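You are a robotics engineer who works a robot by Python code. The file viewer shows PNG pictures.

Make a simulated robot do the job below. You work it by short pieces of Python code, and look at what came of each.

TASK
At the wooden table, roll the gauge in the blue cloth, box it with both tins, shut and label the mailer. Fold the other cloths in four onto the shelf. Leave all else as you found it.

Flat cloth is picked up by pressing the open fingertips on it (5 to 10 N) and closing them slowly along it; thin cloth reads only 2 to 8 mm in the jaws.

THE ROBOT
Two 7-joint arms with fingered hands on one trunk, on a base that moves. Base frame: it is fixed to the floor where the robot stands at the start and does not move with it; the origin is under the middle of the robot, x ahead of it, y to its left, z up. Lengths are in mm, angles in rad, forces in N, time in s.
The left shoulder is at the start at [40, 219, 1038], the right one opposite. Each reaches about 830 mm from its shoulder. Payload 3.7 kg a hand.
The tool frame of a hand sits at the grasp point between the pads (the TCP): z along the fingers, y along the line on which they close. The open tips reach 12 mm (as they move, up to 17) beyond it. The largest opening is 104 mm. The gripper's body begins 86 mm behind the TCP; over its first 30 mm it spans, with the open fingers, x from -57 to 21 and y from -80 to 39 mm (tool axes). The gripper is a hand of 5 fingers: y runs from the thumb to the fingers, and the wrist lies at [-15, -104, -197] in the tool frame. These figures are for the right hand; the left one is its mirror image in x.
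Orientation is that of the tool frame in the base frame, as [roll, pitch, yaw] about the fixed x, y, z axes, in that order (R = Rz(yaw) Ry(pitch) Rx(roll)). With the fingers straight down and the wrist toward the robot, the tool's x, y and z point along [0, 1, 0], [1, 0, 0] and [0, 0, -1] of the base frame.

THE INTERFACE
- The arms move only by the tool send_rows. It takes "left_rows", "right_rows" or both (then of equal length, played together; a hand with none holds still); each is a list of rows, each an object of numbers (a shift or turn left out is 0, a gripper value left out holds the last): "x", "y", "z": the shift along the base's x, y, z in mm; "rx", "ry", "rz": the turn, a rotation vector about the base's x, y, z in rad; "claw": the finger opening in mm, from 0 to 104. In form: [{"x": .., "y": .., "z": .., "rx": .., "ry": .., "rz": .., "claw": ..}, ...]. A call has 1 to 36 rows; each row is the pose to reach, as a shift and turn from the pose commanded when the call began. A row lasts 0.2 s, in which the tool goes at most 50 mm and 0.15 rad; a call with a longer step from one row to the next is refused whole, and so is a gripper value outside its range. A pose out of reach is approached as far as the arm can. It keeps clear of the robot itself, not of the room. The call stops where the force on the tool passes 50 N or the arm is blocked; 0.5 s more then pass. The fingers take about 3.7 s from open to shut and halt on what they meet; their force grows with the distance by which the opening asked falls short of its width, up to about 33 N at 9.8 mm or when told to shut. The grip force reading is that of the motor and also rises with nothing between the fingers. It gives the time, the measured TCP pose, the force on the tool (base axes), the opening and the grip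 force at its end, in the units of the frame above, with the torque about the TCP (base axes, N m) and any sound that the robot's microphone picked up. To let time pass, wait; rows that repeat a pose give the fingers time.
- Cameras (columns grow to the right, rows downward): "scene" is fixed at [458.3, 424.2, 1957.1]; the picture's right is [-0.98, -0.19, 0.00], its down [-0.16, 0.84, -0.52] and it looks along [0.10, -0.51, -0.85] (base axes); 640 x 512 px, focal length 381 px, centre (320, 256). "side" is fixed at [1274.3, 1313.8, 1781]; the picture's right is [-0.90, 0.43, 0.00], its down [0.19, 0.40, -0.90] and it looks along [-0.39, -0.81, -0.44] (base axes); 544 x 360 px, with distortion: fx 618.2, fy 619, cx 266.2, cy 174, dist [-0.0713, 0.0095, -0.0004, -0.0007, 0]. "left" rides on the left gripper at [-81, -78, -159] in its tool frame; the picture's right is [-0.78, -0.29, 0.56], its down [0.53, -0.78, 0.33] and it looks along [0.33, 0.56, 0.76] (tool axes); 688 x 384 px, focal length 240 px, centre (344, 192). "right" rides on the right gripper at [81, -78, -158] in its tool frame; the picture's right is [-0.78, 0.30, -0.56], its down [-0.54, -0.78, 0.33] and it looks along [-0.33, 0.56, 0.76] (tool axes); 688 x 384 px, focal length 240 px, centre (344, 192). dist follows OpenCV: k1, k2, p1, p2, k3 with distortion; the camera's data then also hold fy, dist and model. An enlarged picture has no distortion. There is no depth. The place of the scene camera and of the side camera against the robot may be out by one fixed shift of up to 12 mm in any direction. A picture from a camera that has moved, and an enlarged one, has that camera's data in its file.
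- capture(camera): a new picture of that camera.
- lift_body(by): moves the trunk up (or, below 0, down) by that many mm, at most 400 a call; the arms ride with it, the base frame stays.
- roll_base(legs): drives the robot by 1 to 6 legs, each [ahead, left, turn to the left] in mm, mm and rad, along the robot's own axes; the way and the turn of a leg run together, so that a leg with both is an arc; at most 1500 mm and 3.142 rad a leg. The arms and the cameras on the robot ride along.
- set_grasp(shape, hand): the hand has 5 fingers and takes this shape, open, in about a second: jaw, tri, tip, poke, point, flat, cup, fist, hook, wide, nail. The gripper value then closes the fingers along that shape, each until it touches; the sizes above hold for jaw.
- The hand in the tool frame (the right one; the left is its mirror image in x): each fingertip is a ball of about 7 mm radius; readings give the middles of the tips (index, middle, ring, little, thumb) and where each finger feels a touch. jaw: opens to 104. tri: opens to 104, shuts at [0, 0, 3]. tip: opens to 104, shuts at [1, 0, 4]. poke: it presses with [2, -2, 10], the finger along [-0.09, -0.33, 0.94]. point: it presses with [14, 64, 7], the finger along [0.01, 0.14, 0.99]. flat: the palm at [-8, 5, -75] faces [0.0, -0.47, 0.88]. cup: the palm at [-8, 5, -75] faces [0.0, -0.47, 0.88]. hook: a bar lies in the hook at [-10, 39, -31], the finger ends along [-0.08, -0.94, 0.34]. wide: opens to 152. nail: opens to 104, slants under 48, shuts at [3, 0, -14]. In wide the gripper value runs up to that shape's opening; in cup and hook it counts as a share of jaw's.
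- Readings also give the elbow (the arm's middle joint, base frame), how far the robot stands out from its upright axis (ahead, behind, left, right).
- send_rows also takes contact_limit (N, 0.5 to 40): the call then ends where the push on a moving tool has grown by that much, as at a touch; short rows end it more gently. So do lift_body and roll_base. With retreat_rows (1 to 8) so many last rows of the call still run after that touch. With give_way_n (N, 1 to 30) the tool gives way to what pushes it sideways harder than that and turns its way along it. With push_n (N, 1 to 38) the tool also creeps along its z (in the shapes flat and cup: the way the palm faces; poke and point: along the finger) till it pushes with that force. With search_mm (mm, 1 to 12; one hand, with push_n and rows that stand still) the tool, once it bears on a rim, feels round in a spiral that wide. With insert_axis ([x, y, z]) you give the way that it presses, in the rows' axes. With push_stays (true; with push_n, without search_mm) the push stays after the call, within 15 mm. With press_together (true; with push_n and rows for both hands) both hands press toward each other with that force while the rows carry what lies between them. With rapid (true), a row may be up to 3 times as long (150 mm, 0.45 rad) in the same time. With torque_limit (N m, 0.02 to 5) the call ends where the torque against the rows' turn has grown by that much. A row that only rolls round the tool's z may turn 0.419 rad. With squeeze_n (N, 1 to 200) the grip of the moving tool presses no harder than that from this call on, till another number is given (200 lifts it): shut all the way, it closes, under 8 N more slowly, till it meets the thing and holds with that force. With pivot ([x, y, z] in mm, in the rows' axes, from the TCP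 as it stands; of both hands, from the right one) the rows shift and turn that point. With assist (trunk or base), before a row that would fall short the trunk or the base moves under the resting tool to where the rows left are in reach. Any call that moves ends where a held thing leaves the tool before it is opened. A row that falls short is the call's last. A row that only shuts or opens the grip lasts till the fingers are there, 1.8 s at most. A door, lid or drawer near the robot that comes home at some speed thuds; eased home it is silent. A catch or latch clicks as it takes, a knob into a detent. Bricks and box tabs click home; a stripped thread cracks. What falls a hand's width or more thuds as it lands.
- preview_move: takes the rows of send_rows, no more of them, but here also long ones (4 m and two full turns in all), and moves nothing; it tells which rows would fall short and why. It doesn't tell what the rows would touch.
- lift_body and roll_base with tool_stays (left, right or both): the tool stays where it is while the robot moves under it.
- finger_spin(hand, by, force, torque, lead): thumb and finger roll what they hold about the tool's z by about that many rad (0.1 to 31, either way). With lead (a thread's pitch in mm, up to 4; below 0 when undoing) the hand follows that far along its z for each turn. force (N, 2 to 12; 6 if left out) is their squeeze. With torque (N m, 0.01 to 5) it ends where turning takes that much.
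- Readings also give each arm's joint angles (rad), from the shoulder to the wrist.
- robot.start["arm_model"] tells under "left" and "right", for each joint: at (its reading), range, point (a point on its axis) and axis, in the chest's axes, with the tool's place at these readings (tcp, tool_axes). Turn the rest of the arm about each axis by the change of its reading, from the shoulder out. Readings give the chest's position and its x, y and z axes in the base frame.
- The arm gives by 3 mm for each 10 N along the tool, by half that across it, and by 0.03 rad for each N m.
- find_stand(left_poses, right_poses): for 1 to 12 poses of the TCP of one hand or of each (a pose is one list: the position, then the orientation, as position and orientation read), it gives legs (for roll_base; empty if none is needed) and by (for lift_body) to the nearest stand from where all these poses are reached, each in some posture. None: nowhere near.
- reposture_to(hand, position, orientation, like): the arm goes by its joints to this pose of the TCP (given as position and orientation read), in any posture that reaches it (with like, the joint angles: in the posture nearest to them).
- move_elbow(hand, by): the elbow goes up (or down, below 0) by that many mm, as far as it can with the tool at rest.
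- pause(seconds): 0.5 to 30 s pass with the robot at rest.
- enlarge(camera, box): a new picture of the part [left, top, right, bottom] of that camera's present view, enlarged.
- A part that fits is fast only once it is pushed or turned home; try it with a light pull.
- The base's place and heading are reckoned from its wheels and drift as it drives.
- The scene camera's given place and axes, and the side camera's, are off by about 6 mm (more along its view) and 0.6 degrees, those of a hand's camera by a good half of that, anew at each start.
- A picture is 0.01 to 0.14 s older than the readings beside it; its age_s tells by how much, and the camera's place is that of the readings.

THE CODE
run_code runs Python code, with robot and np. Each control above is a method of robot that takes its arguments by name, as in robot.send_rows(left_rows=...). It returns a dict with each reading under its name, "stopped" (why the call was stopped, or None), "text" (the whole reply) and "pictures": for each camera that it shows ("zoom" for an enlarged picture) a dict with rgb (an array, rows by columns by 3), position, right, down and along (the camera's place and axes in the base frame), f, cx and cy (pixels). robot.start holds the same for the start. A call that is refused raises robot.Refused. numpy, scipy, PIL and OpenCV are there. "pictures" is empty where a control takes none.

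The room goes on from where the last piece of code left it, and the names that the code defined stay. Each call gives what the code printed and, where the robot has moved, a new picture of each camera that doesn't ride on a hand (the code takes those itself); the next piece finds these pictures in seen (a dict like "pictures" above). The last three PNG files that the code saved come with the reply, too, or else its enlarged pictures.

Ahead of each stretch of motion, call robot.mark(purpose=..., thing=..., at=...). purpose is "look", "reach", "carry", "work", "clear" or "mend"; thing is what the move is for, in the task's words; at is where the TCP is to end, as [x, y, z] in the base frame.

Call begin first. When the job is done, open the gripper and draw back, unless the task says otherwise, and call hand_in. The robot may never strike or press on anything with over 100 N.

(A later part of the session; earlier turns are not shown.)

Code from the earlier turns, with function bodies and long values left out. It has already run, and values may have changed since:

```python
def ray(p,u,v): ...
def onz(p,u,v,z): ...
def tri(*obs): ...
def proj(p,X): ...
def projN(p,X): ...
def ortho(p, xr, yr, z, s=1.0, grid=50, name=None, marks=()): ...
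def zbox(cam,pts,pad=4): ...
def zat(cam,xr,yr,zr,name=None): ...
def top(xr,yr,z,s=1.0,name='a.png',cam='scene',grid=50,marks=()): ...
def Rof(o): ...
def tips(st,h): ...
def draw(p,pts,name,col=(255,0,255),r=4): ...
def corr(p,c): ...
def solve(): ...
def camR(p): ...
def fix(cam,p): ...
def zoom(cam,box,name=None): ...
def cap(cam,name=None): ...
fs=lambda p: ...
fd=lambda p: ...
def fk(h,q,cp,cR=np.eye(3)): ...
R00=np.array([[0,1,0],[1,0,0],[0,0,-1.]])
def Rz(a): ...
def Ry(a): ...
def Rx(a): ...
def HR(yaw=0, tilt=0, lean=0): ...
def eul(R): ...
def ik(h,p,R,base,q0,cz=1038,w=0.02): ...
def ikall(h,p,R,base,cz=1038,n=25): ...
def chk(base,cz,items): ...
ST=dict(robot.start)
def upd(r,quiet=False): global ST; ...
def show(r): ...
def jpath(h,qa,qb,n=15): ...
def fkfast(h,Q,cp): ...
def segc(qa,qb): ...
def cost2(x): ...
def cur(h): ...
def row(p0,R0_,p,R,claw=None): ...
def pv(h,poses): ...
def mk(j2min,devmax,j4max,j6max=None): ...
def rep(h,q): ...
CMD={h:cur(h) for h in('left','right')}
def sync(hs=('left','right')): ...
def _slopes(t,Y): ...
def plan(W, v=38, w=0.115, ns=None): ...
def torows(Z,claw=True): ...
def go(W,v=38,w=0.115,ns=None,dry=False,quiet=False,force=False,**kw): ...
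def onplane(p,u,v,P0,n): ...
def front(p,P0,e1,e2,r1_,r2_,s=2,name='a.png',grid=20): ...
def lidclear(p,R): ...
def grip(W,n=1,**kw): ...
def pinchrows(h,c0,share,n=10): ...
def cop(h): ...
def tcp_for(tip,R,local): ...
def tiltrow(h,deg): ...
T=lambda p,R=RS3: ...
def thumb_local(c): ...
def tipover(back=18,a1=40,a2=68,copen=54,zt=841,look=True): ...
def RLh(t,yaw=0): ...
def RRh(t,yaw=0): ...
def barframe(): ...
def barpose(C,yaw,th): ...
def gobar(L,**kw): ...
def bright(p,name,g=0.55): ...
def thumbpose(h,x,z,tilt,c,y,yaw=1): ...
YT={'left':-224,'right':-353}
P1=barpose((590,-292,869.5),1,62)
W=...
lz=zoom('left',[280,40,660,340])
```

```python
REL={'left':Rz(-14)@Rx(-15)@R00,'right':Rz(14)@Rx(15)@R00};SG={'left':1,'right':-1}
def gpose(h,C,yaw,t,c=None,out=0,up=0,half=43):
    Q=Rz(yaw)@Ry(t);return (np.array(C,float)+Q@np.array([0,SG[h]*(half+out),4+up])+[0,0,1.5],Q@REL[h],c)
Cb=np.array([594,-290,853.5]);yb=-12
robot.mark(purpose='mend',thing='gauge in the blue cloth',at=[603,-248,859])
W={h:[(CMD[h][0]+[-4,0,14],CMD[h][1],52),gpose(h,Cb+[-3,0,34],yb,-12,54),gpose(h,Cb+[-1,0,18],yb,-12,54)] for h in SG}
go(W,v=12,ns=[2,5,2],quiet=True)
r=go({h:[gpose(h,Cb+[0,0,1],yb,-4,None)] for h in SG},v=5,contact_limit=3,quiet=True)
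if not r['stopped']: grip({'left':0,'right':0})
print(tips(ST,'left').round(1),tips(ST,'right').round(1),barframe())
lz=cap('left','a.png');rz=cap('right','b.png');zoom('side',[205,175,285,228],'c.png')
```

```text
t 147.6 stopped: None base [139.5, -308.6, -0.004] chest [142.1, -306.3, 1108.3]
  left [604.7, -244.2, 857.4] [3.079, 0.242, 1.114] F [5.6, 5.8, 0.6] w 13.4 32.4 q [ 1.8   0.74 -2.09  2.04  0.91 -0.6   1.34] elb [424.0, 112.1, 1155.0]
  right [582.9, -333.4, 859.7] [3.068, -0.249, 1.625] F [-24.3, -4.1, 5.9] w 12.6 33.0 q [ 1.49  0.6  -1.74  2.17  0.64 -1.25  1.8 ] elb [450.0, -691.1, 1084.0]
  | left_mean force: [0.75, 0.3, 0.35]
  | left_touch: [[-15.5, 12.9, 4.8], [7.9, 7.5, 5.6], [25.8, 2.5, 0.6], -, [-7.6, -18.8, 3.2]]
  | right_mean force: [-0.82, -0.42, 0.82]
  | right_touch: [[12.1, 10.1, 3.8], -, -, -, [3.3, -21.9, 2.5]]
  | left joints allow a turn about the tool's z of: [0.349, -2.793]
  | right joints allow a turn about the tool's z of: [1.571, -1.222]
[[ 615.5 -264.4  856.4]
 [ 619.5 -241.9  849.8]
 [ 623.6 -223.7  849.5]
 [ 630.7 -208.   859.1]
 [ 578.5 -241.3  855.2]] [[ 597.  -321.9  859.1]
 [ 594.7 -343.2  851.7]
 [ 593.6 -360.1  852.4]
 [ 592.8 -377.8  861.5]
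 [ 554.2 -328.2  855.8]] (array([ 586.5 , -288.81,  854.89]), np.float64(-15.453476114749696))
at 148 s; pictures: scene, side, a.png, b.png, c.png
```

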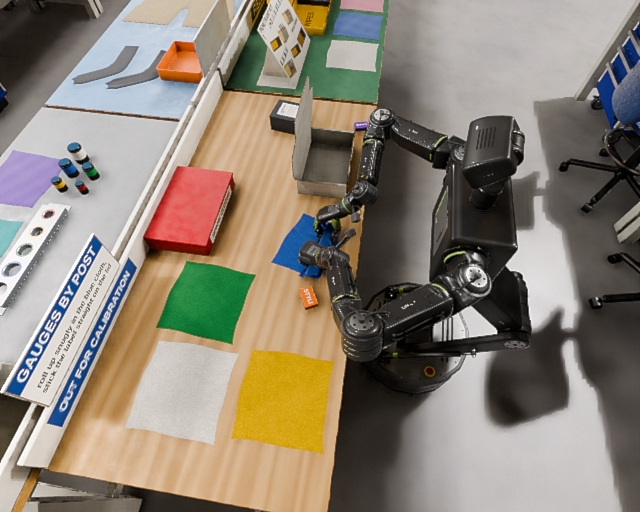

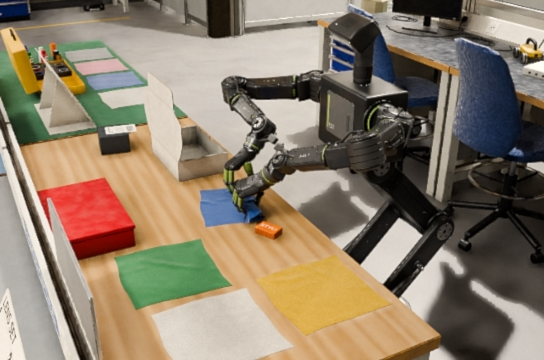

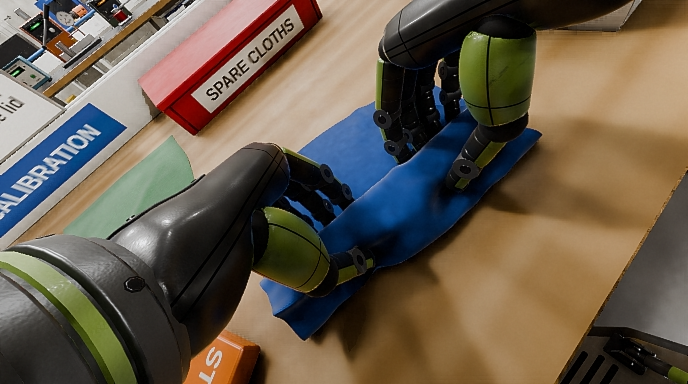

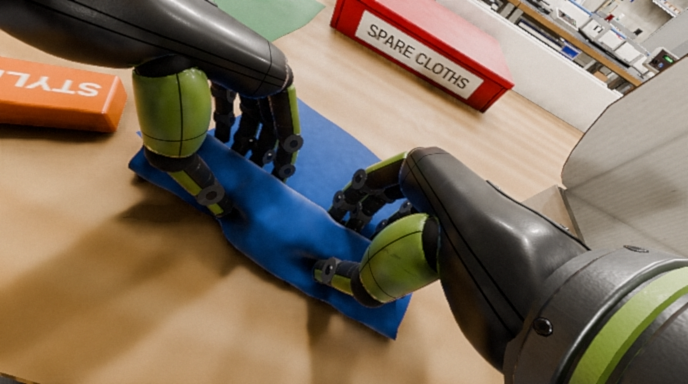

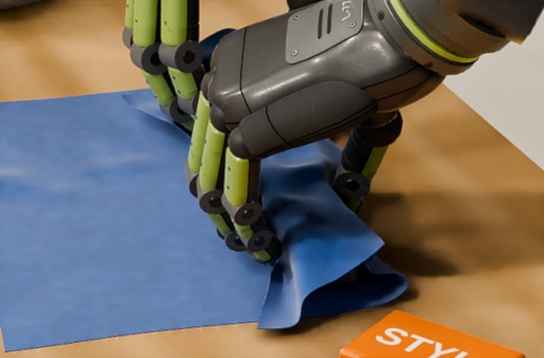

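```python
C0,yaw0=barframe();C0[2]=853.5;yaw0=-14.5
G0={h:cur(h) for h in('left','right')}
robot.mark(purpose='work',thing='gauge in the blue cloth',at=[595,-246,884])
gobar([((584,-289,868),-11,0),((572,-290,892),-3,24),((573,-290,893),0,52),((592,-290,880),0,50)],v=9,w=0.09)
print(tips(ST,'left').round(1),tips(ST,'right').round(1),barframe())
lz=cap('left','a.png');top([500,820],[-440,-120],845,2.5,'b.png',grid=20);bright(zoom('side',[222,185,287,228]),'c.png',0.65)
```

```text
t 151.6 stopped: None base [139.5, -308.6, -0.004] chest [143.8, -306.5, 1107.3]
  left [598.3, -241.8, 876.6] [-2.287, 0.316, 1.626] F [-1.7, -2.0, 0.4] w 4.2 33.0 q [ 1.74  0.48 -1.96  1.38  2.16 -1.2   0.75] elb [468.8, 40.9, 1148.0]
  right [601.2, -333.8, 877.6] [-2.31, -0.4, 1.571] F [1.0, 1.8, -3.6] w 0.0 33.5 q [ 1.5   0.44 -1.59  1.33  1.93 -1.33  0.79] elb [474.1, -643.9, 1087.0]
  | left_touch: [[-8.2, 9.2, 5.8], [9.6, 4.9, 7.7], -, -, [-9.8, -21.5, 4.2]]
  | right_touch: [[6.7, 10.3, 6.8], [-9.5, 6.4, 9.0], -, -, [9.9, -20.4, 4.3]]
  | left joints allow a turn about the tool's z of: [1.745, -1.396]
  | right joints allow a turn about the tool's z of: [1.396, -1.571]
[[ 604.1 -252.5  865.9]
 [ 598.5 -235.3  859.8]
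 [ 601.8 -217.1  861. ]
 [ 606.1 -199.3  867.9]
 [ 578.4 -248.4  896.4]] [[ 606.1 -323.   867.1]
 [ 602.1 -338.6  858.9]
 [ 605.9 -358.2  862.1]
 [ 613.6 -374.7  866.4]
 [ 582.3 -329.7  895.3]] (array([ 591.54, -288.19,  879.38]), np.float64(2.2671176669707775))
at 152 s; pictures: scene, side, a.png, b.png, c.png
```

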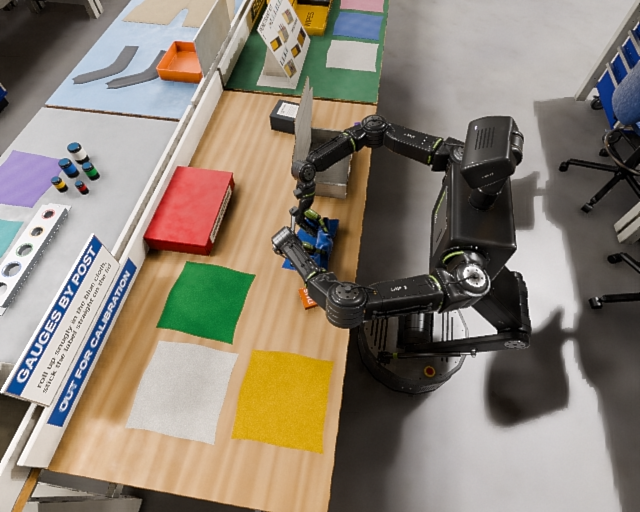

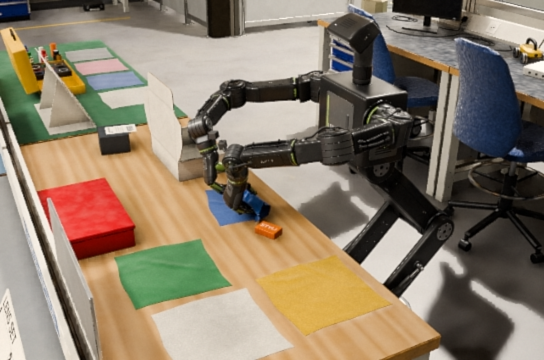

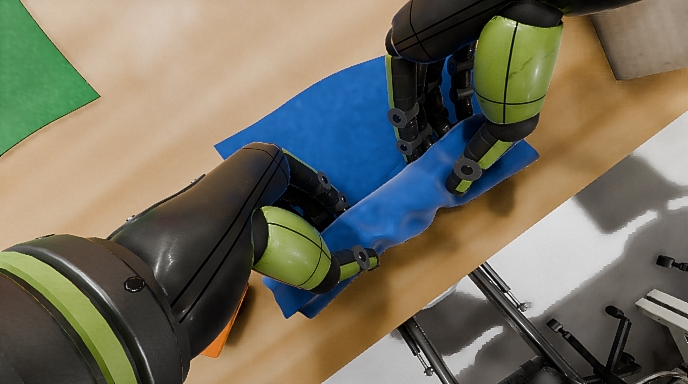

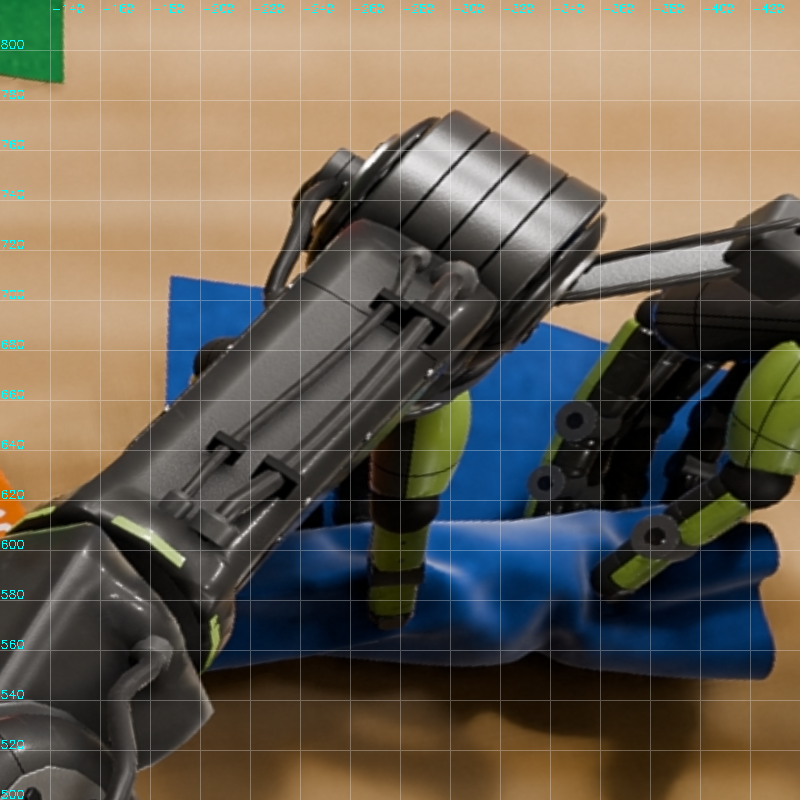

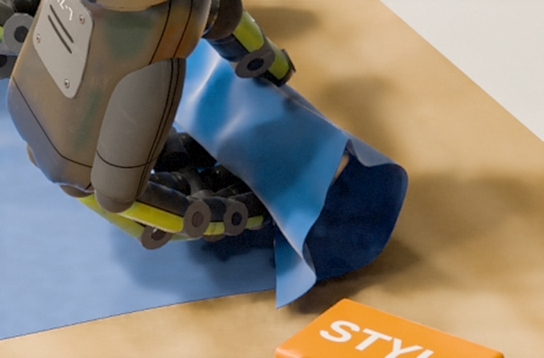

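```python
Cb=np.array([591.5,-289,879.4]);TB=52
robot.mark(purpose='work',thing='gauge in the blue cloth',at=[590,-246,884])
go({'left':[gpose('left',Cb+[-2,0,3],0,46,38,up=2),gpose('left',Cb+[0,0,3],0,25,52,up=2)]},w=0.08,ns=[4,4])
print(ST['right_ft_torque'],tips(ST,'right').round(1),tips(ST,'left').round(1))
lz=cap('left','a.png');cap('right','b.png');bright(zoom('side',[222,185,287,228]),'c.png',0.65)
```

```text
t 153.9 stopped: None base [139.5, -308.6, -0.004] chest [143.4, -306.6, 1107.7]
  left [594.4, -244.9, 887.0] [-2.684, 0.343, 1.466] F [0.2, -0.2, 0.1] w 51.0 0.0 q [ 1.88  0.61 -2.03  1.76  1.82 -0.87  0.97] elb [441.0, 79.1, 1181.1]
  right [600.7, -334.4, 877.8] [-2.31, -0.392, 1.569] F [-0.4, 0.2, -2.6] w 0.0 33.4 q [ 1.5   0.44 -1.6   1.33  1.92 -1.33  0.8 ] elb [473.9, -643.0, 1088.1]
  | right_touch: [[7.1, 11.1, 6.1], [-9.0, 4.6, 8.5], -, -, [12.0, -19.6, 4.0]]
  | left joints allow a turn about the tool's z of: [2.269, -2.269]
[-0.1, -0.09, -0.05] [[ 606.  -324.3  865.8]
 [ 600.4 -340.4  861. ]
 [ 604.1 -358.1  865.1]
 [ 613.  -375.5  866.9]
 [ 582.9 -326.5  896.7]] [[ 621.3 -259.9  872.1]
 [ 622.9 -243.5  866.8]
 [ 625.8 -227.5  864.2]
 [ 634.9 -210.3  868.3]
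 [ 563.  -237.2  898.6]]
at 154 s; pictures: scene, side, a.png, b.png, c.png
```

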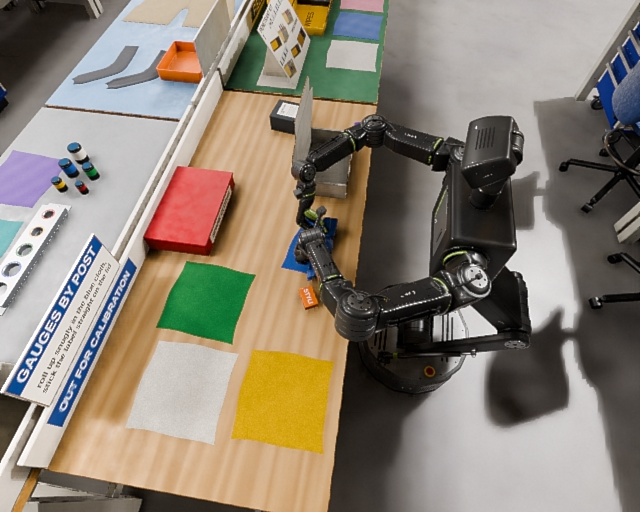

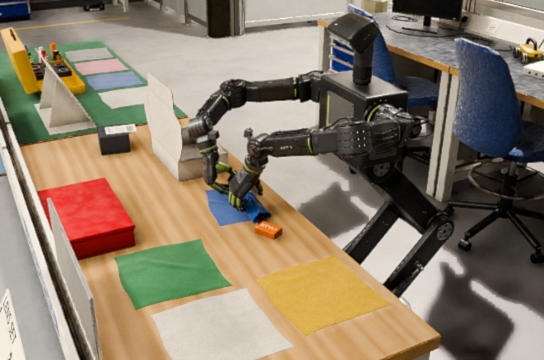

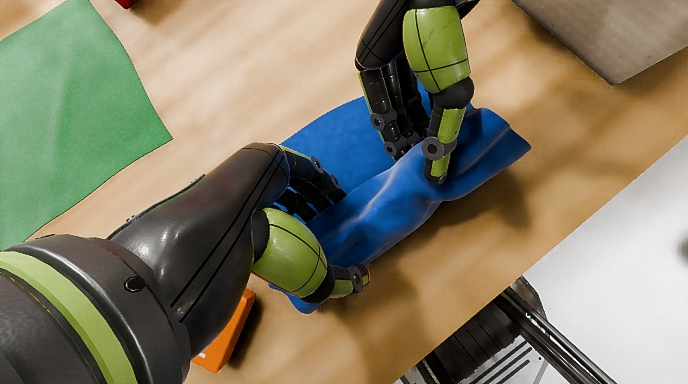

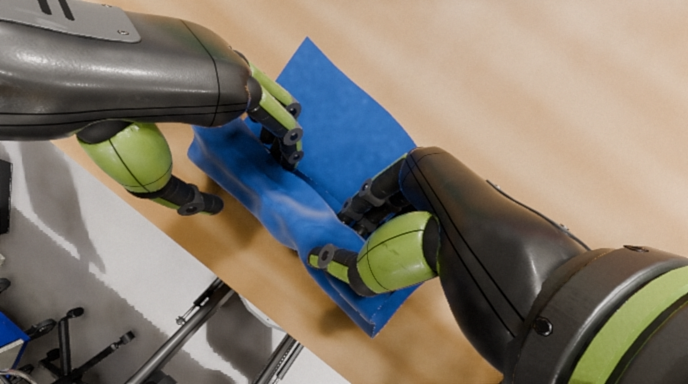

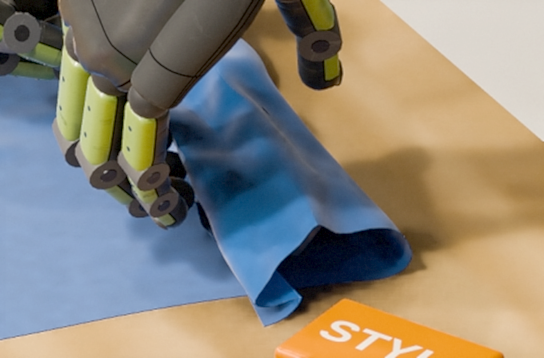

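```python
s2=bright(zoom('side',[228,195,282,231]),'c.png',0.5)
ortho(bright(zoom('left',[250,60,560,340]),'a.png',0.7),[500,700],[-440,-140],872,3,20,'a.png');ortho(bright(zoom('right',[150,20,450,350]),'b.png',0.7),[500,700],[-440,-140],872,3,20,'b.png')
```

```text
at 154 s; pictures: c.png, a.png, b.png
```

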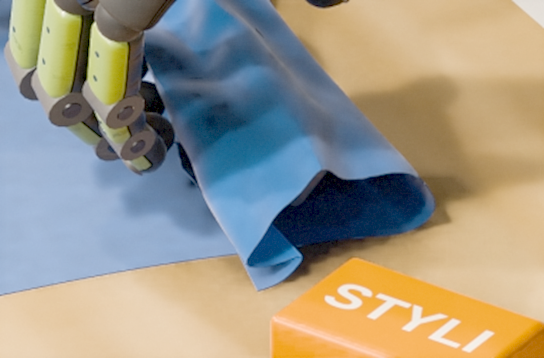

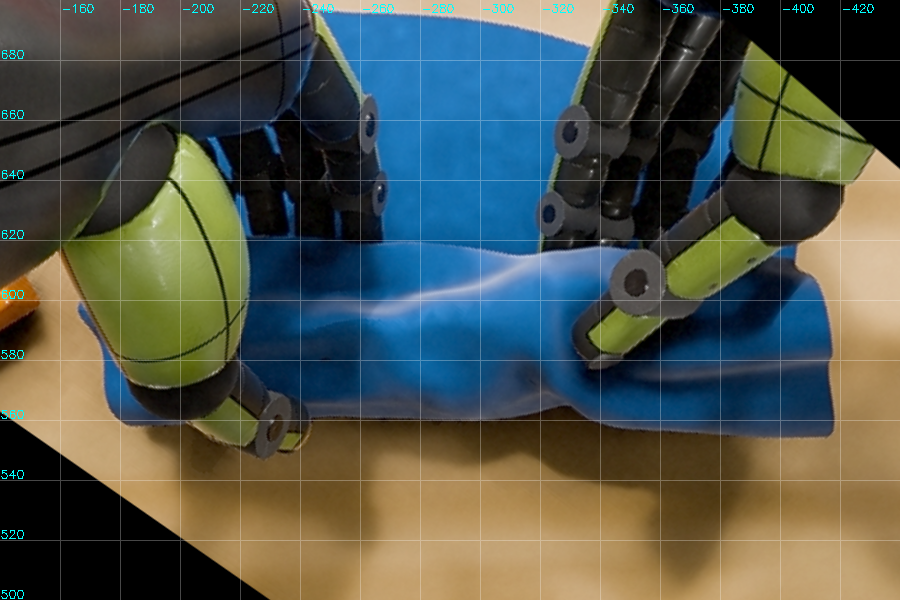

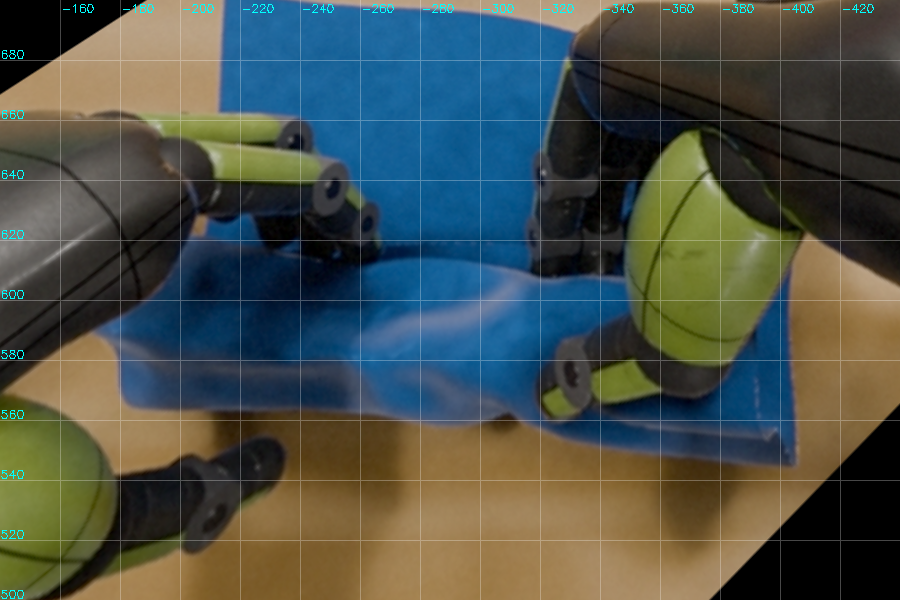

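```python
print(onz(s2,325,172,878),onz(s2,325,172,874))
def rotabout(h,C,deg,shift=(0,0,0),yaw=0):
    p,R=CMD[h];Q=Rz(yaw)@Ry(deg)@Rz(-yaw);C=np.array(C,float);return (C+np.array(shift)+Q@(p-C),Q@R,None)
CL=np.array([593,-289,865.]);CR=np.array([593,-332,880.])
go({'left':[gpose('left',CL+[0,0,12],0,0,52,up=1),gpose('left',CL+[0,0,2],0,-22,50),gpose('left',CL,0,-26,40)],
    'right':[rotabout('right',CR,5,(0,0,-1)),rotabout('right',CR,11,(0,0,-3)),rotabout('right',CR,12,(0,0,-3))]},w=0.1,v=8,quiet=True)
grip({'left':0},squeeze_n=24)
print(tips(ST,'left').round(1),tips(ST,'right').round(1),barframe())
lz=cap('left','a.png');cap('right','b.png');bright(zoom('side',[222,185,287,228]),'c.png',0.65)
```

```text
[ 593.41 -156.03  878.  ] [ 590.39 -162.53  874.  ]
t 158.0 stopped: None base [139.5, -308.6, -0.004] chest [143.0, -306.3, 1109.6]
  left [590.9, -245.7, 867.6] [2.703, 0.128, 1.242] F [0.5, 0.6, -0.4] w 22.7 24.1 q [ 1.62  0.74 -2.09  2.32  0.05 -1.12  1.92] elb [427.1, 112.9, 1112.0]
  right [600.8, -333.7, 873.8] [-2.082, -0.382, 1.478] F [-1.1, -0.3, -2.3] w 0.0 32.8 q [ 1.45  0.33 -1.58  1.08  2.05 -1.5   0.71] elb [483.1, -611.9, 1073.1]
  | left_mean force: [0.79, 0.2, -0.35]
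  | left_touch: [[-6.2, 17.1, 4.8], -, -, -, [0.6, -12.1, 2.5]]
  | right_mean force: [-1.44, -0.01, -2.48]
  | right_touch: [[6.8, 12.3, 5.7], [-9.5, 3.3, 8.0], -, -, [14.6, -18.0, 4.6]]
  | left joints allow a turn about the tool's z of: [5.934, -1.571]
[[ 610.9 -257.   874.5]
 [ 612.1 -240.3  870.5]
 [ 613.3 -222.5  871. ]
 [ 614.1 -206.4  880.2]
 [ 576.  -243.5  857.3]] [[ 603.5 -323.7  860.9]
 [ 598.3 -339.8  858.5]
 [ 601.2 -358.1  862.6]
 [ 610.3 -374.8  860.6]
 [ 587.1 -324.   895.6]] (array([ 593.88, -286.98,  871.26]), np.float64(0.16978261841955944))
at 158 s; pictures: scene, side, a.png, b.png, c.png
```

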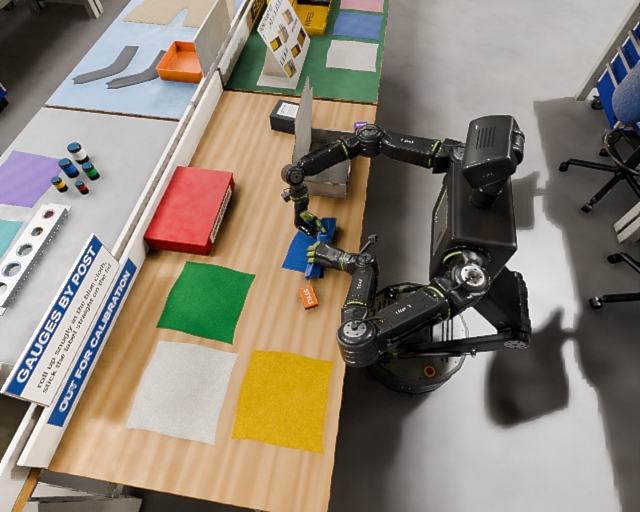

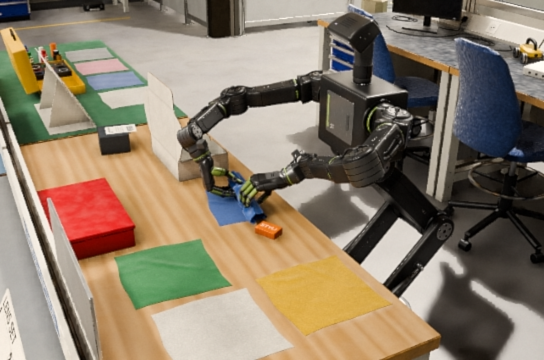

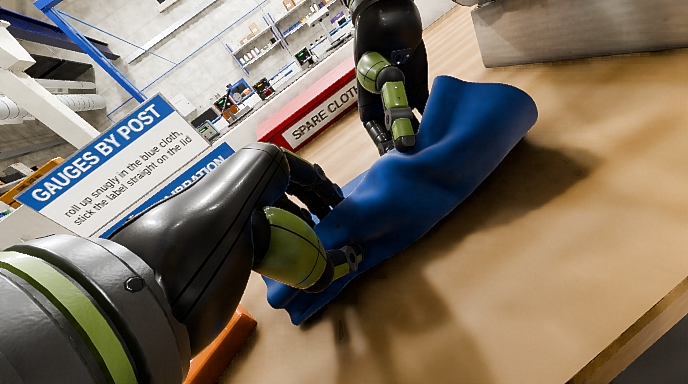

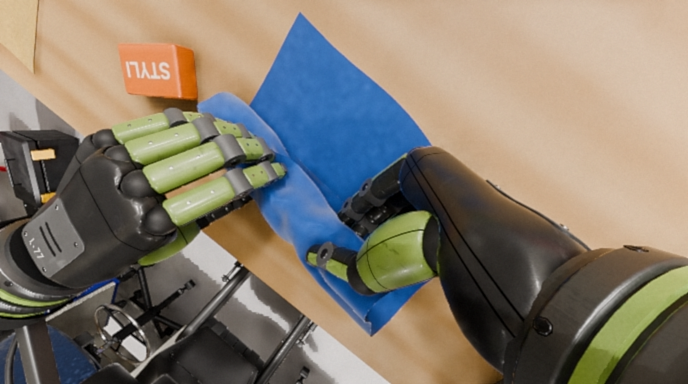

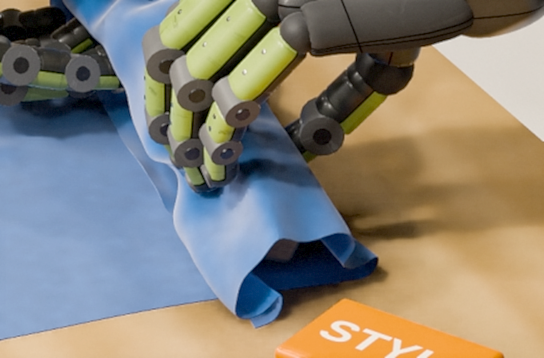

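```python
Cl=np.array([593.7,-246,865.]);Cr=np.array([594,-285,877.])
W={'left':[rotabout('left',Cl,0),rotabout('left',Cl,8,(0,0,0)),rotabout('left',Cl,20,(0,0,-4)),rotabout('left',Cl,24,(0,0,-7))],
   'right':[gpose('right',Cr+[-1,0,3],0,58,38,up=2),gpose('right',Cr+[0,0,2],0,36,52,up=2),gpose('right',Cr+[0,0,-8],0,8,54,up=2),gpose('right',[593,-285,858],0,-2,50)]}
go(W,w=0.1,v=8,ns=[4,3,3,2])
print(tips(ST,'left').round(1),tips(ST,'right').round(1))
lz=cap('left','a.png');top([500,820],[-440,-120],850,2.5,'b.png',grid=20);bright(zoom('side',[222,185,287,228]),'c.png',0.65)
```

```text
t 162.3 stopped: None base [139.5, -308.6, -0.004] chest [142.6, -306.7, 1105.9]
  left [592.6, -244.9, 860.9] [3.111, 0.251, 1.32] F [1.0, -0.5, 0.0] w 19.0 23.7 q [ 1.87  0.69 -2.14  2.13  0.79 -0.77  1.69] elb [429.0, 99.9, 1170.1]
  right [592.2, -327.9, 862.9] [3.1, -0.263, 1.824] F [-0.4, -0.3, 0.4] w 39.5 1.1 q [ 1.56  0.65 -1.77  2.09  0.79 -1.    1.55] elb [443.0, -701.8, 1098.8]
  | left_touch: [[-7.1, 16.0, 3.8], -, -, -, [-4.1, -11.7, 2.6]]
  | left joints allow a turn about the tool's z of: [0.698, -2.094]
  | right joints allow a turn about the tool's z of: [1.92, -0.698]
[[ 611.2 -255.9  858.9]
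 [ 611.9 -239.5  854.6]
 [ 612.  -222.3  855.2]
 [ 616.1 -205.8  862.4]
 [ 574.2 -246.   859.1]] [[ 615.  -314.9  861.3]
 [ 621.2 -330.4  856.4]
 [ 621.1 -347.8  857.1]
 [ 626.6 -364.   864.3]
 [ 565.8 -333.3  858.9]]
at 163 s; pictures: scene, side, a.png, b.png, c.png
```

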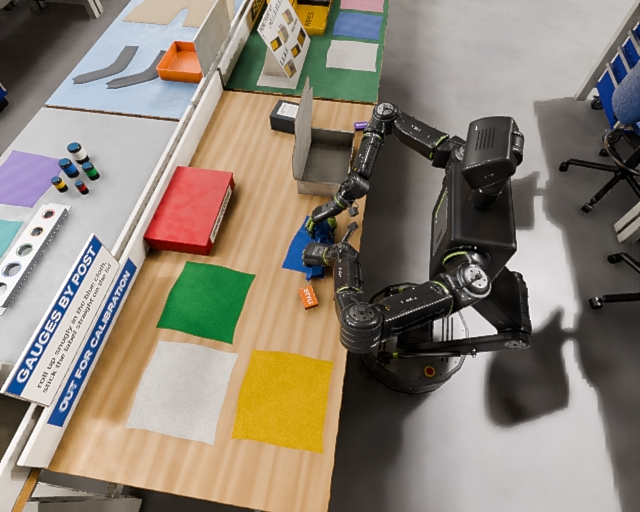

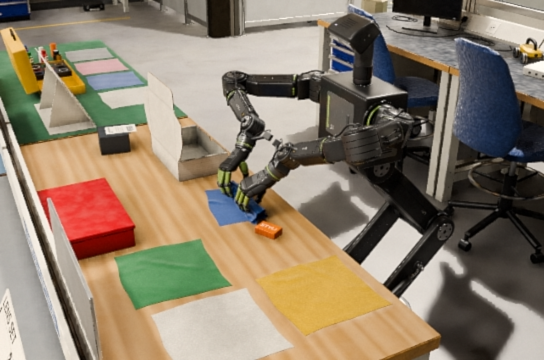

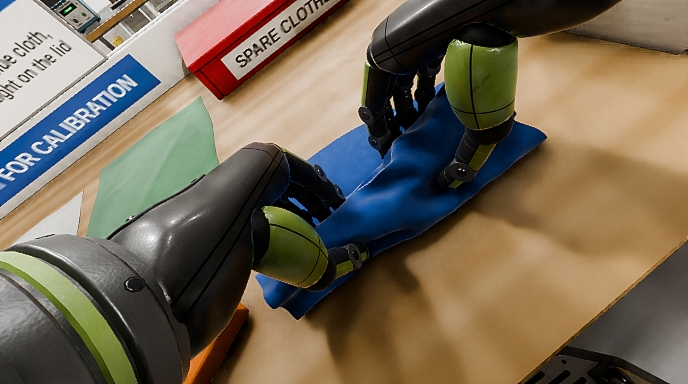

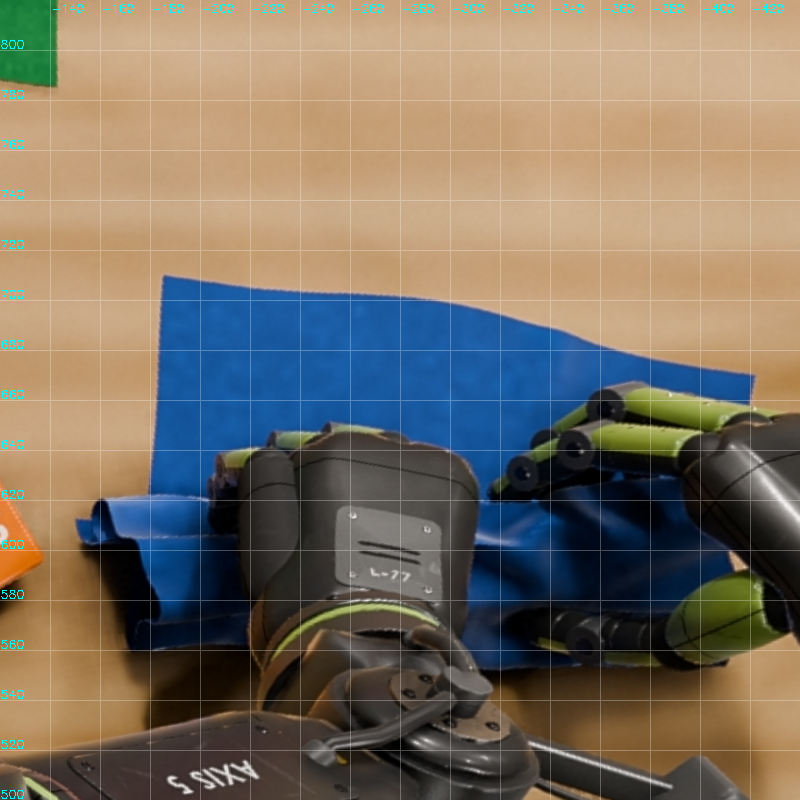

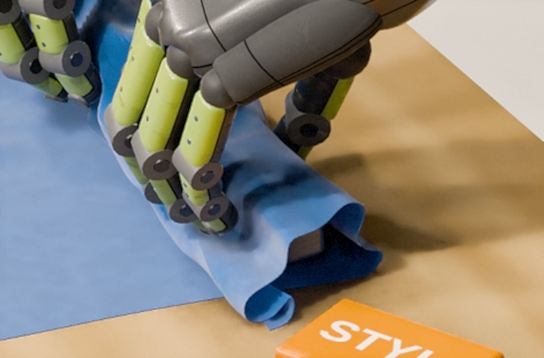

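```python
grip({'right':0},squeeze_n=24,n=1)
C0,yaw0=barframe();C0[2]=857.5;print(C0,yaw0,tips(ST,'right').round(1))
G0={h:cur(h) for h in('left','right')}
gobar([((C0[0]-2,-288,866),yaw0,8),((C0[0]-10,-290,873),yaw0/2,36),((C0[0]-12,-290,873),0,66)],v=7,w=0.1)
print(tips(ST,'left').round(1),tips(ST,'right').round(1),barframe())
lz=cap('left','a.png');top([500,820],[-440,-120],850,2.5,'b.png',grid=20);bright(zoom('side',[222,185,287,228]),'c.png',0.65)
```

```text
t 163.6 stopped: None base [139.5, -308.6, -0.004] chest [142.4, -306.8, 1105.9]
  left [593.0, -244.3, 861.3] [3.111, 0.25, 1.326] F [2.0, 0.9, -0.2] w 18.5 23.9 q [ 1.87  0.69 -2.14  2.13  0.79 -0.77  1.7 ] elb [428.8, 100.1, 1171.0]
  right [591.9, -328.3, 863.0] [3.1, -0.263, 1.823] F [-1.8, -1.5, 1.3] w 28.0 24.1 q [ 1.56  0.65 -1.77  2.09  0.79 -1.    1.55] elb [442.9, -703.0, 1098.9]
  | left_mean force: [1.74, 0.45, -0.1]
  | left_touch: [[-7.0, 17.3, 4.3], -, -, -, [-4.8, -12.6, 2.8]]
  | right_mean force: [-1.7, -1.08, 0.5]
  | right_touch: [[7.2, 17.2, 2.8], [-9.7, 15.5, 2.6], -, -, [0.0, -10.5, 2.9]]
  | right joints allow a turn about the tool's z of: [1.92, -0.698]
[ 593.49 -287.62  857.5 ] 1.0867572938283236 [[ 613.1 -317.1  861.7]
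 [ 615.2 -332.3  858.3]
 [ 616.7 -348.7  856.7]
 [ 621.5 -365.8  864.8]
 [ 574.3 -331.1  861.1]]
t 166.7 stopped: None base [139.6, -308.6, -0.004] chest [143.2, -306.6, 1106.8]
  left [587.2, -245.2, 878.2] [-1.977, 0.346, 1.694] F [2.2, 4.0, 9.3] w 17.1 24.0 q [ 1.61  0.38 -1.92  1.1   2.36 -1.47  0.61] elb [483.0, 9.9, 1114.2]
  right [585.5, -331.3, 878.8] [-1.981, -0.32, 1.413] F [0.2, -3.6, -1.1] w 20.7 23.8 q [ 1.48  0.32 -1.64  1.08  2.13 -1.55  0.79] elb [485.1, -608.0, 1078.1]
  | left_touch: [[-8.9, 14.6, 4.7], [13.8, 51.0, -28.2], -, -, [-4.5, -13.6, 2.2]]
  | right_touch: [[7.6, 17.2, 4.9], [-10.0, 12.1, 4.3], -, -, [2.2, -11.1, 2.6]]
  | left joints allow a turn about the tool's z of: [1.396, -1.047]
  | right joints allow a turn about the tool's z of: [0.873, -1.571]
[[ 592.9 -258.3  861. ]
 [ 590.1 -240.3  858.3]
 [ 589.  -223.   857.6]
 [ 598.6 -206.4  857.6]
 [ 577.4 -246.8  894.4]] [[ 592.6 -319.   858.4]
 [ 588.3 -338.2  856.7]
 [ 587.9 -354.3  857.1]
 [ 596.1 -370.8  857.9]
 [ 575.3 -330.8  894.8]] (array([ 583.68, -288.88,  876.62]), np.float64(-1.1111422238416884))
at 167 s; pictures: scene, side, a.png, b.png, c.png
```

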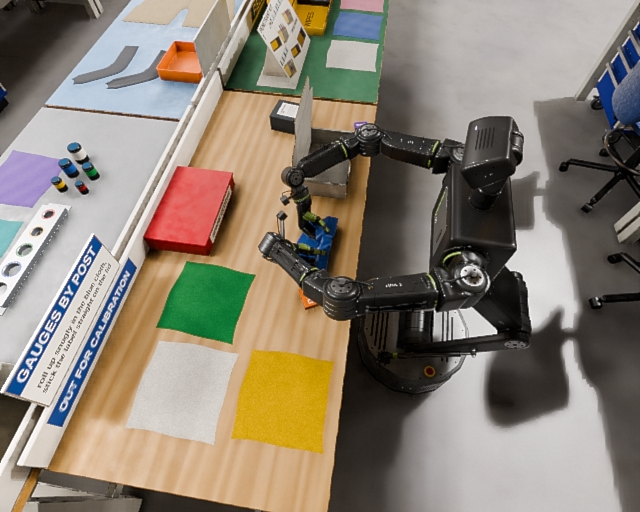

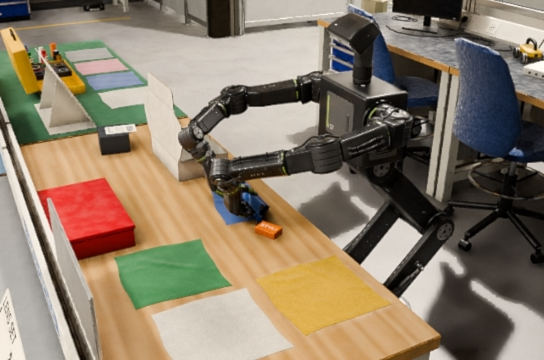

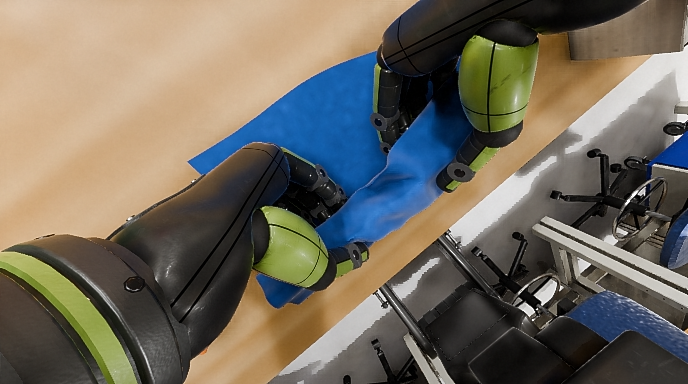

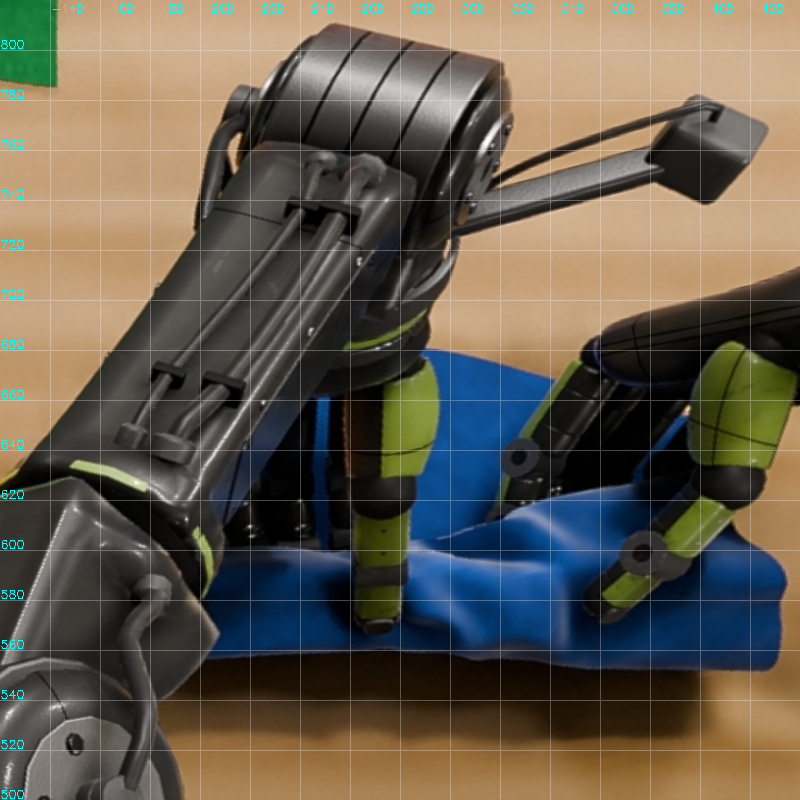

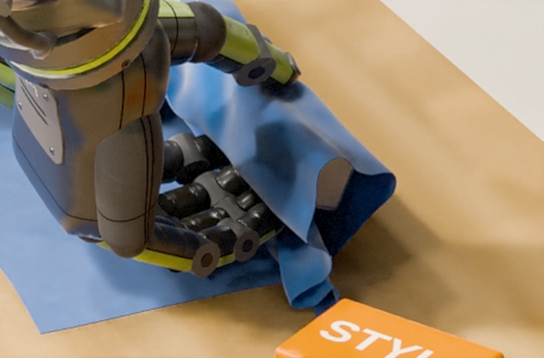

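```python
s2=bright(zoom('side',[245,197,285,224]),'a.png',0.5)
front(s2,(584,0,840),(0,-1,0),(0,0,1),(130,240),(-10,70),6,'b.png',10)
rz=bright(cap('right'),'c.png',0.75)
```

```text
at 167 s; pictures: a.png, b.png, c.png
```

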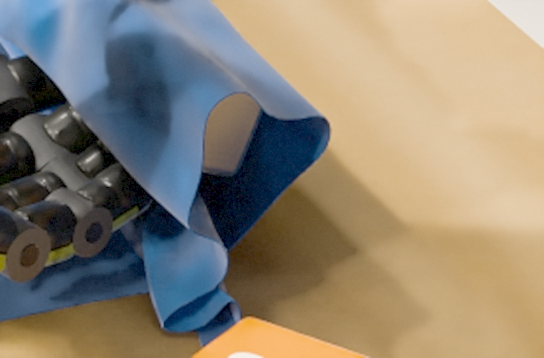

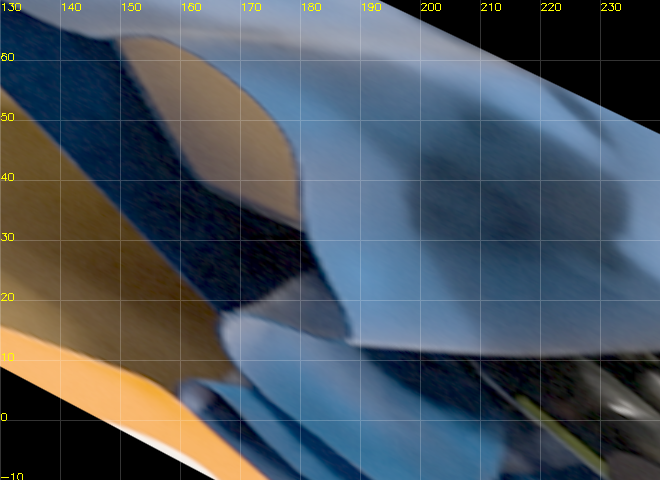

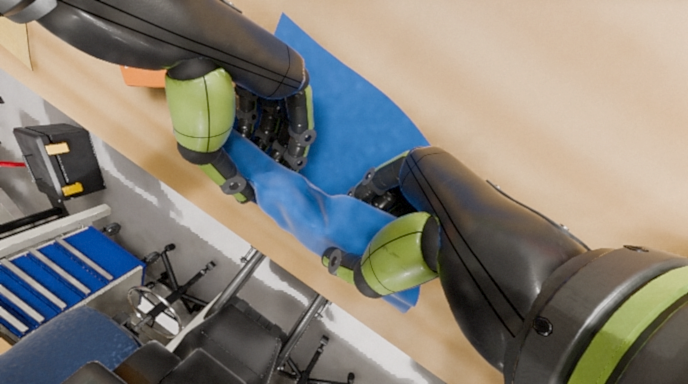

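```python
Cc=np.array([583.5,-289,876.6]);CL=np.array([583,-289,869.])
go({'left':[gpose('left',Cc+[-3,0,10],0,58,38,up=1),gpose('left',Cc+[-1,0,5],0,36,52,up=2),gpose('left',CL+[0,0,5],0,2,54,up=1),gpose('left',CL+[0,0,1],0,-20,50),gpose('left',CL,0,-24,40)]},w=0.11,v=8,ns=[4,3,4,3,2],quiet=True)
grip({'left':0},squeeze_n=24)
print(tips(ST,'left').round(1),tips(ST,'right').round(1),barframe())
lz=cap('left','a.png');cap('right','b.png');bright(zoom('side',[222,185,287,228]),'c.png',0.65)
```

```text
t 172.9 stopped: None base [139.5, -308.6, -0.004] chest [142.9, -306.3, 1106.6]
  left [581.2, -244.8, 870.7] [2.737, 0.145, 1.245] F [0.1, 1.3, -0.2] w 24.9 19.3 q [ 1.7   0.74 -2.13  2.35  0.12 -1.1   1.95] elb [427.0, 111.9, 1126.9]
  right [584.8, -330.6, 877.4] [-1.98, -0.316, 1.41] F [-1.1, -1.3, -3.7] w 20.2 23.8 q [ 1.48  0.32 -1.64  1.08  2.13 -1.55  0.8 ] elb [485.1, -607.0, 1077.0]
  | left_mean force: [-0.03, 0.56, 0.3]
  | left_touch: [[-6.6, 17.1, 5.5], [9.2, 12.6, 4.1], -, -, [1.3, -14.8, 3.1]]
  | right_mean force: [-1.0, -0.53, -3.74]
  | right_touch: [[7.1, 18.9, 4.9], [-9.6, 11.7, 3.6], -, -, [5.5, -10.2, 2.1]]
  | left joints allow a turn about the tool's z of: [5.934, -1.571]
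[[ 602.1 -257.6  876.1]
 [ 604.2 -240.5  873.4]
 [ 605.  -222.7  872. ]
 [ 605.6 -206.5  882.4]
 [ 562.6 -240.9  859.3]] [[ 592.2 -319.5  856.6]
 [ 587.7 -336.8  856. ]
 [ 586.3 -353.5  858.5]
 [ 595.3 -370.2  856.6]
 [ 576.9 -326.   892.9]] (array([ 583.15, -286.04,  870.8 ]), np.float64(0.34759993176537113))
at 173 s; pictures: scene, side, a.png, b.png, c.png
```

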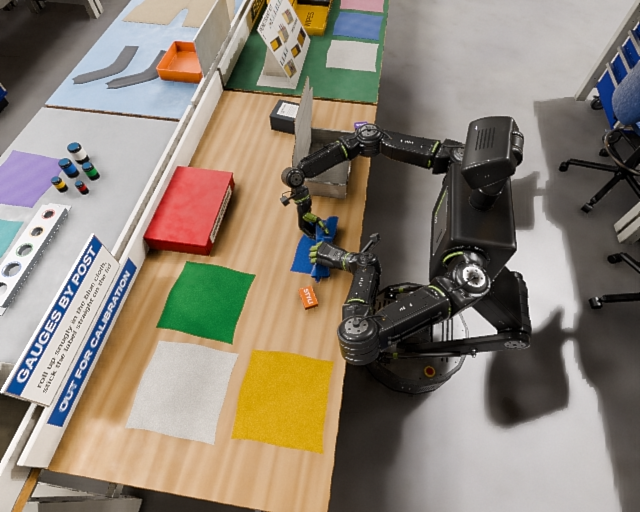

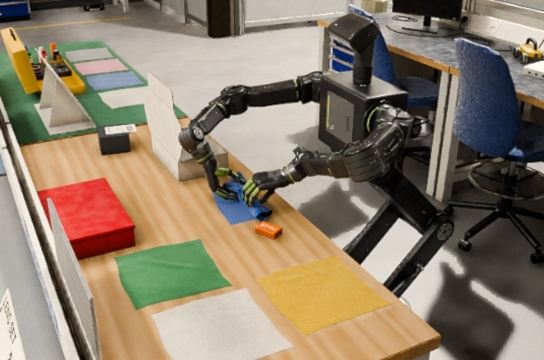

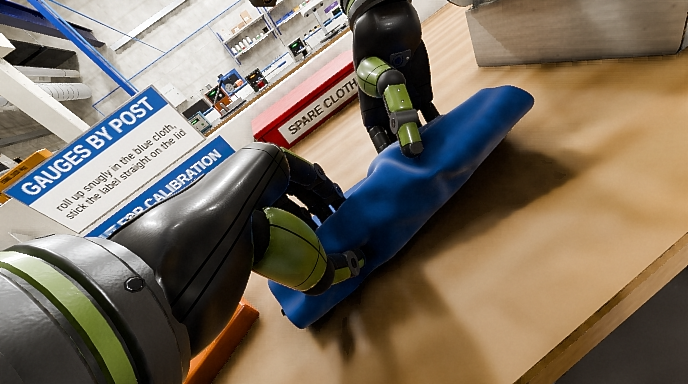

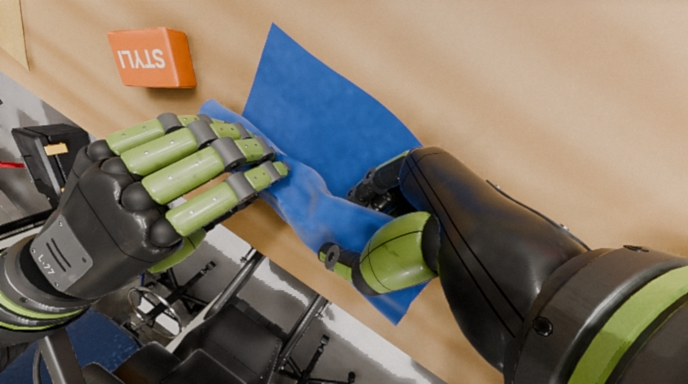

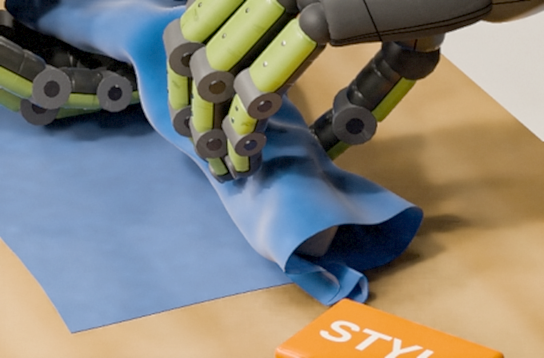

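```python
Cl=np.array([583,-245,871.]);Cr=np.array([584,-287,875.])
W={'left':[rotabout('left',Cl,0),rotabout('left',Cl,8,(0,0,0)),rotabout('left',Cl,20,(0,0,-7)),rotabout('left',Cl,24,(0,0,-12))],
   'right':[gpose('right',Cr+[-3,0,10],0,58,38,up=1),gpose('right',Cr+[-1,0,5],0,36,54,up=2),gpose('right',Cr+[0,0,-4],0,8,56,up=2),gpose('right',[583,-286,857],0,-2,50)]}
go(W,w=0.1,v=8,ns=[4,3,3,2],quiet=True)
grip({'right':0},squeeze_n=24)
print(tips(ST,'left').round(1),tips(ST,'right').round(1),barframe())
lz=cap('left','a.png');top([500,820],[-440,-120],850,2.5,'b.png',grid=20);bright(zoom('side',[222,185,287,228]),'c.png',0.65)
```

```text
t 177.5 stopped: None base [139.5, -308.6, -0.004] chest [141.3, -306.9, 1107.0]
  left [584.0, -245.5, 863.1] [3.142, 0.262, 1.33] F [1.6, 0.5, 4.2] w 20.7 23.8 q [ 1.9   0.68 -2.17  2.14  0.84 -0.75  1.7 ] elb [429.0, 97.0, 1179.9]
  right [581.3, -329.5, 862.3] [3.1, -0.258, 1.824] F [-2.6, -1.8, 2.3] w 28.3 24.2 q [ 1.59  0.65 -1.82  2.13  0.77 -1.    1.6 ] elb [443.0, -703.0, 1109.0]
  | left_mean force: [1.35, 0.01, 4.4]
  | left_touch: [[-7.9, 18.2, 5.3], [8.9, 11.7, 4.3], -, -, [-3.8, -16.0, 2.6]]
  | right_mean force: [-2.35, -0.84, 0.61]
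  | right_touch: [[6.0, 17.6, 4.1], -, -, -, [-0.5, -13.5, 2.5]]
  | right joints allow a turn about the tool's z of: [1.92, -0.698]
[[ 605.  -258.4  859.2]
 [ 602.9 -240.6  855.6]
 [ 602.3 -222.6  856.8]
 [ 608.1 -206.   864.2]
 [ 562.3 -247.1  861.2]] [[ 600.5 -318.2  860.5]
 [ 605.1 -334.1  857.4]
 [ 606.9 -351.3  855.4]
 [ 612.1 -368.1  863.5]
 [ 561.1 -333.2  860.1]] (array([ 582.54, -288.96,  859.4 ]), np.float64(-0.8409723215707132))
at 178 s; pictures: scene, side, a.png, b.png, c.png
```

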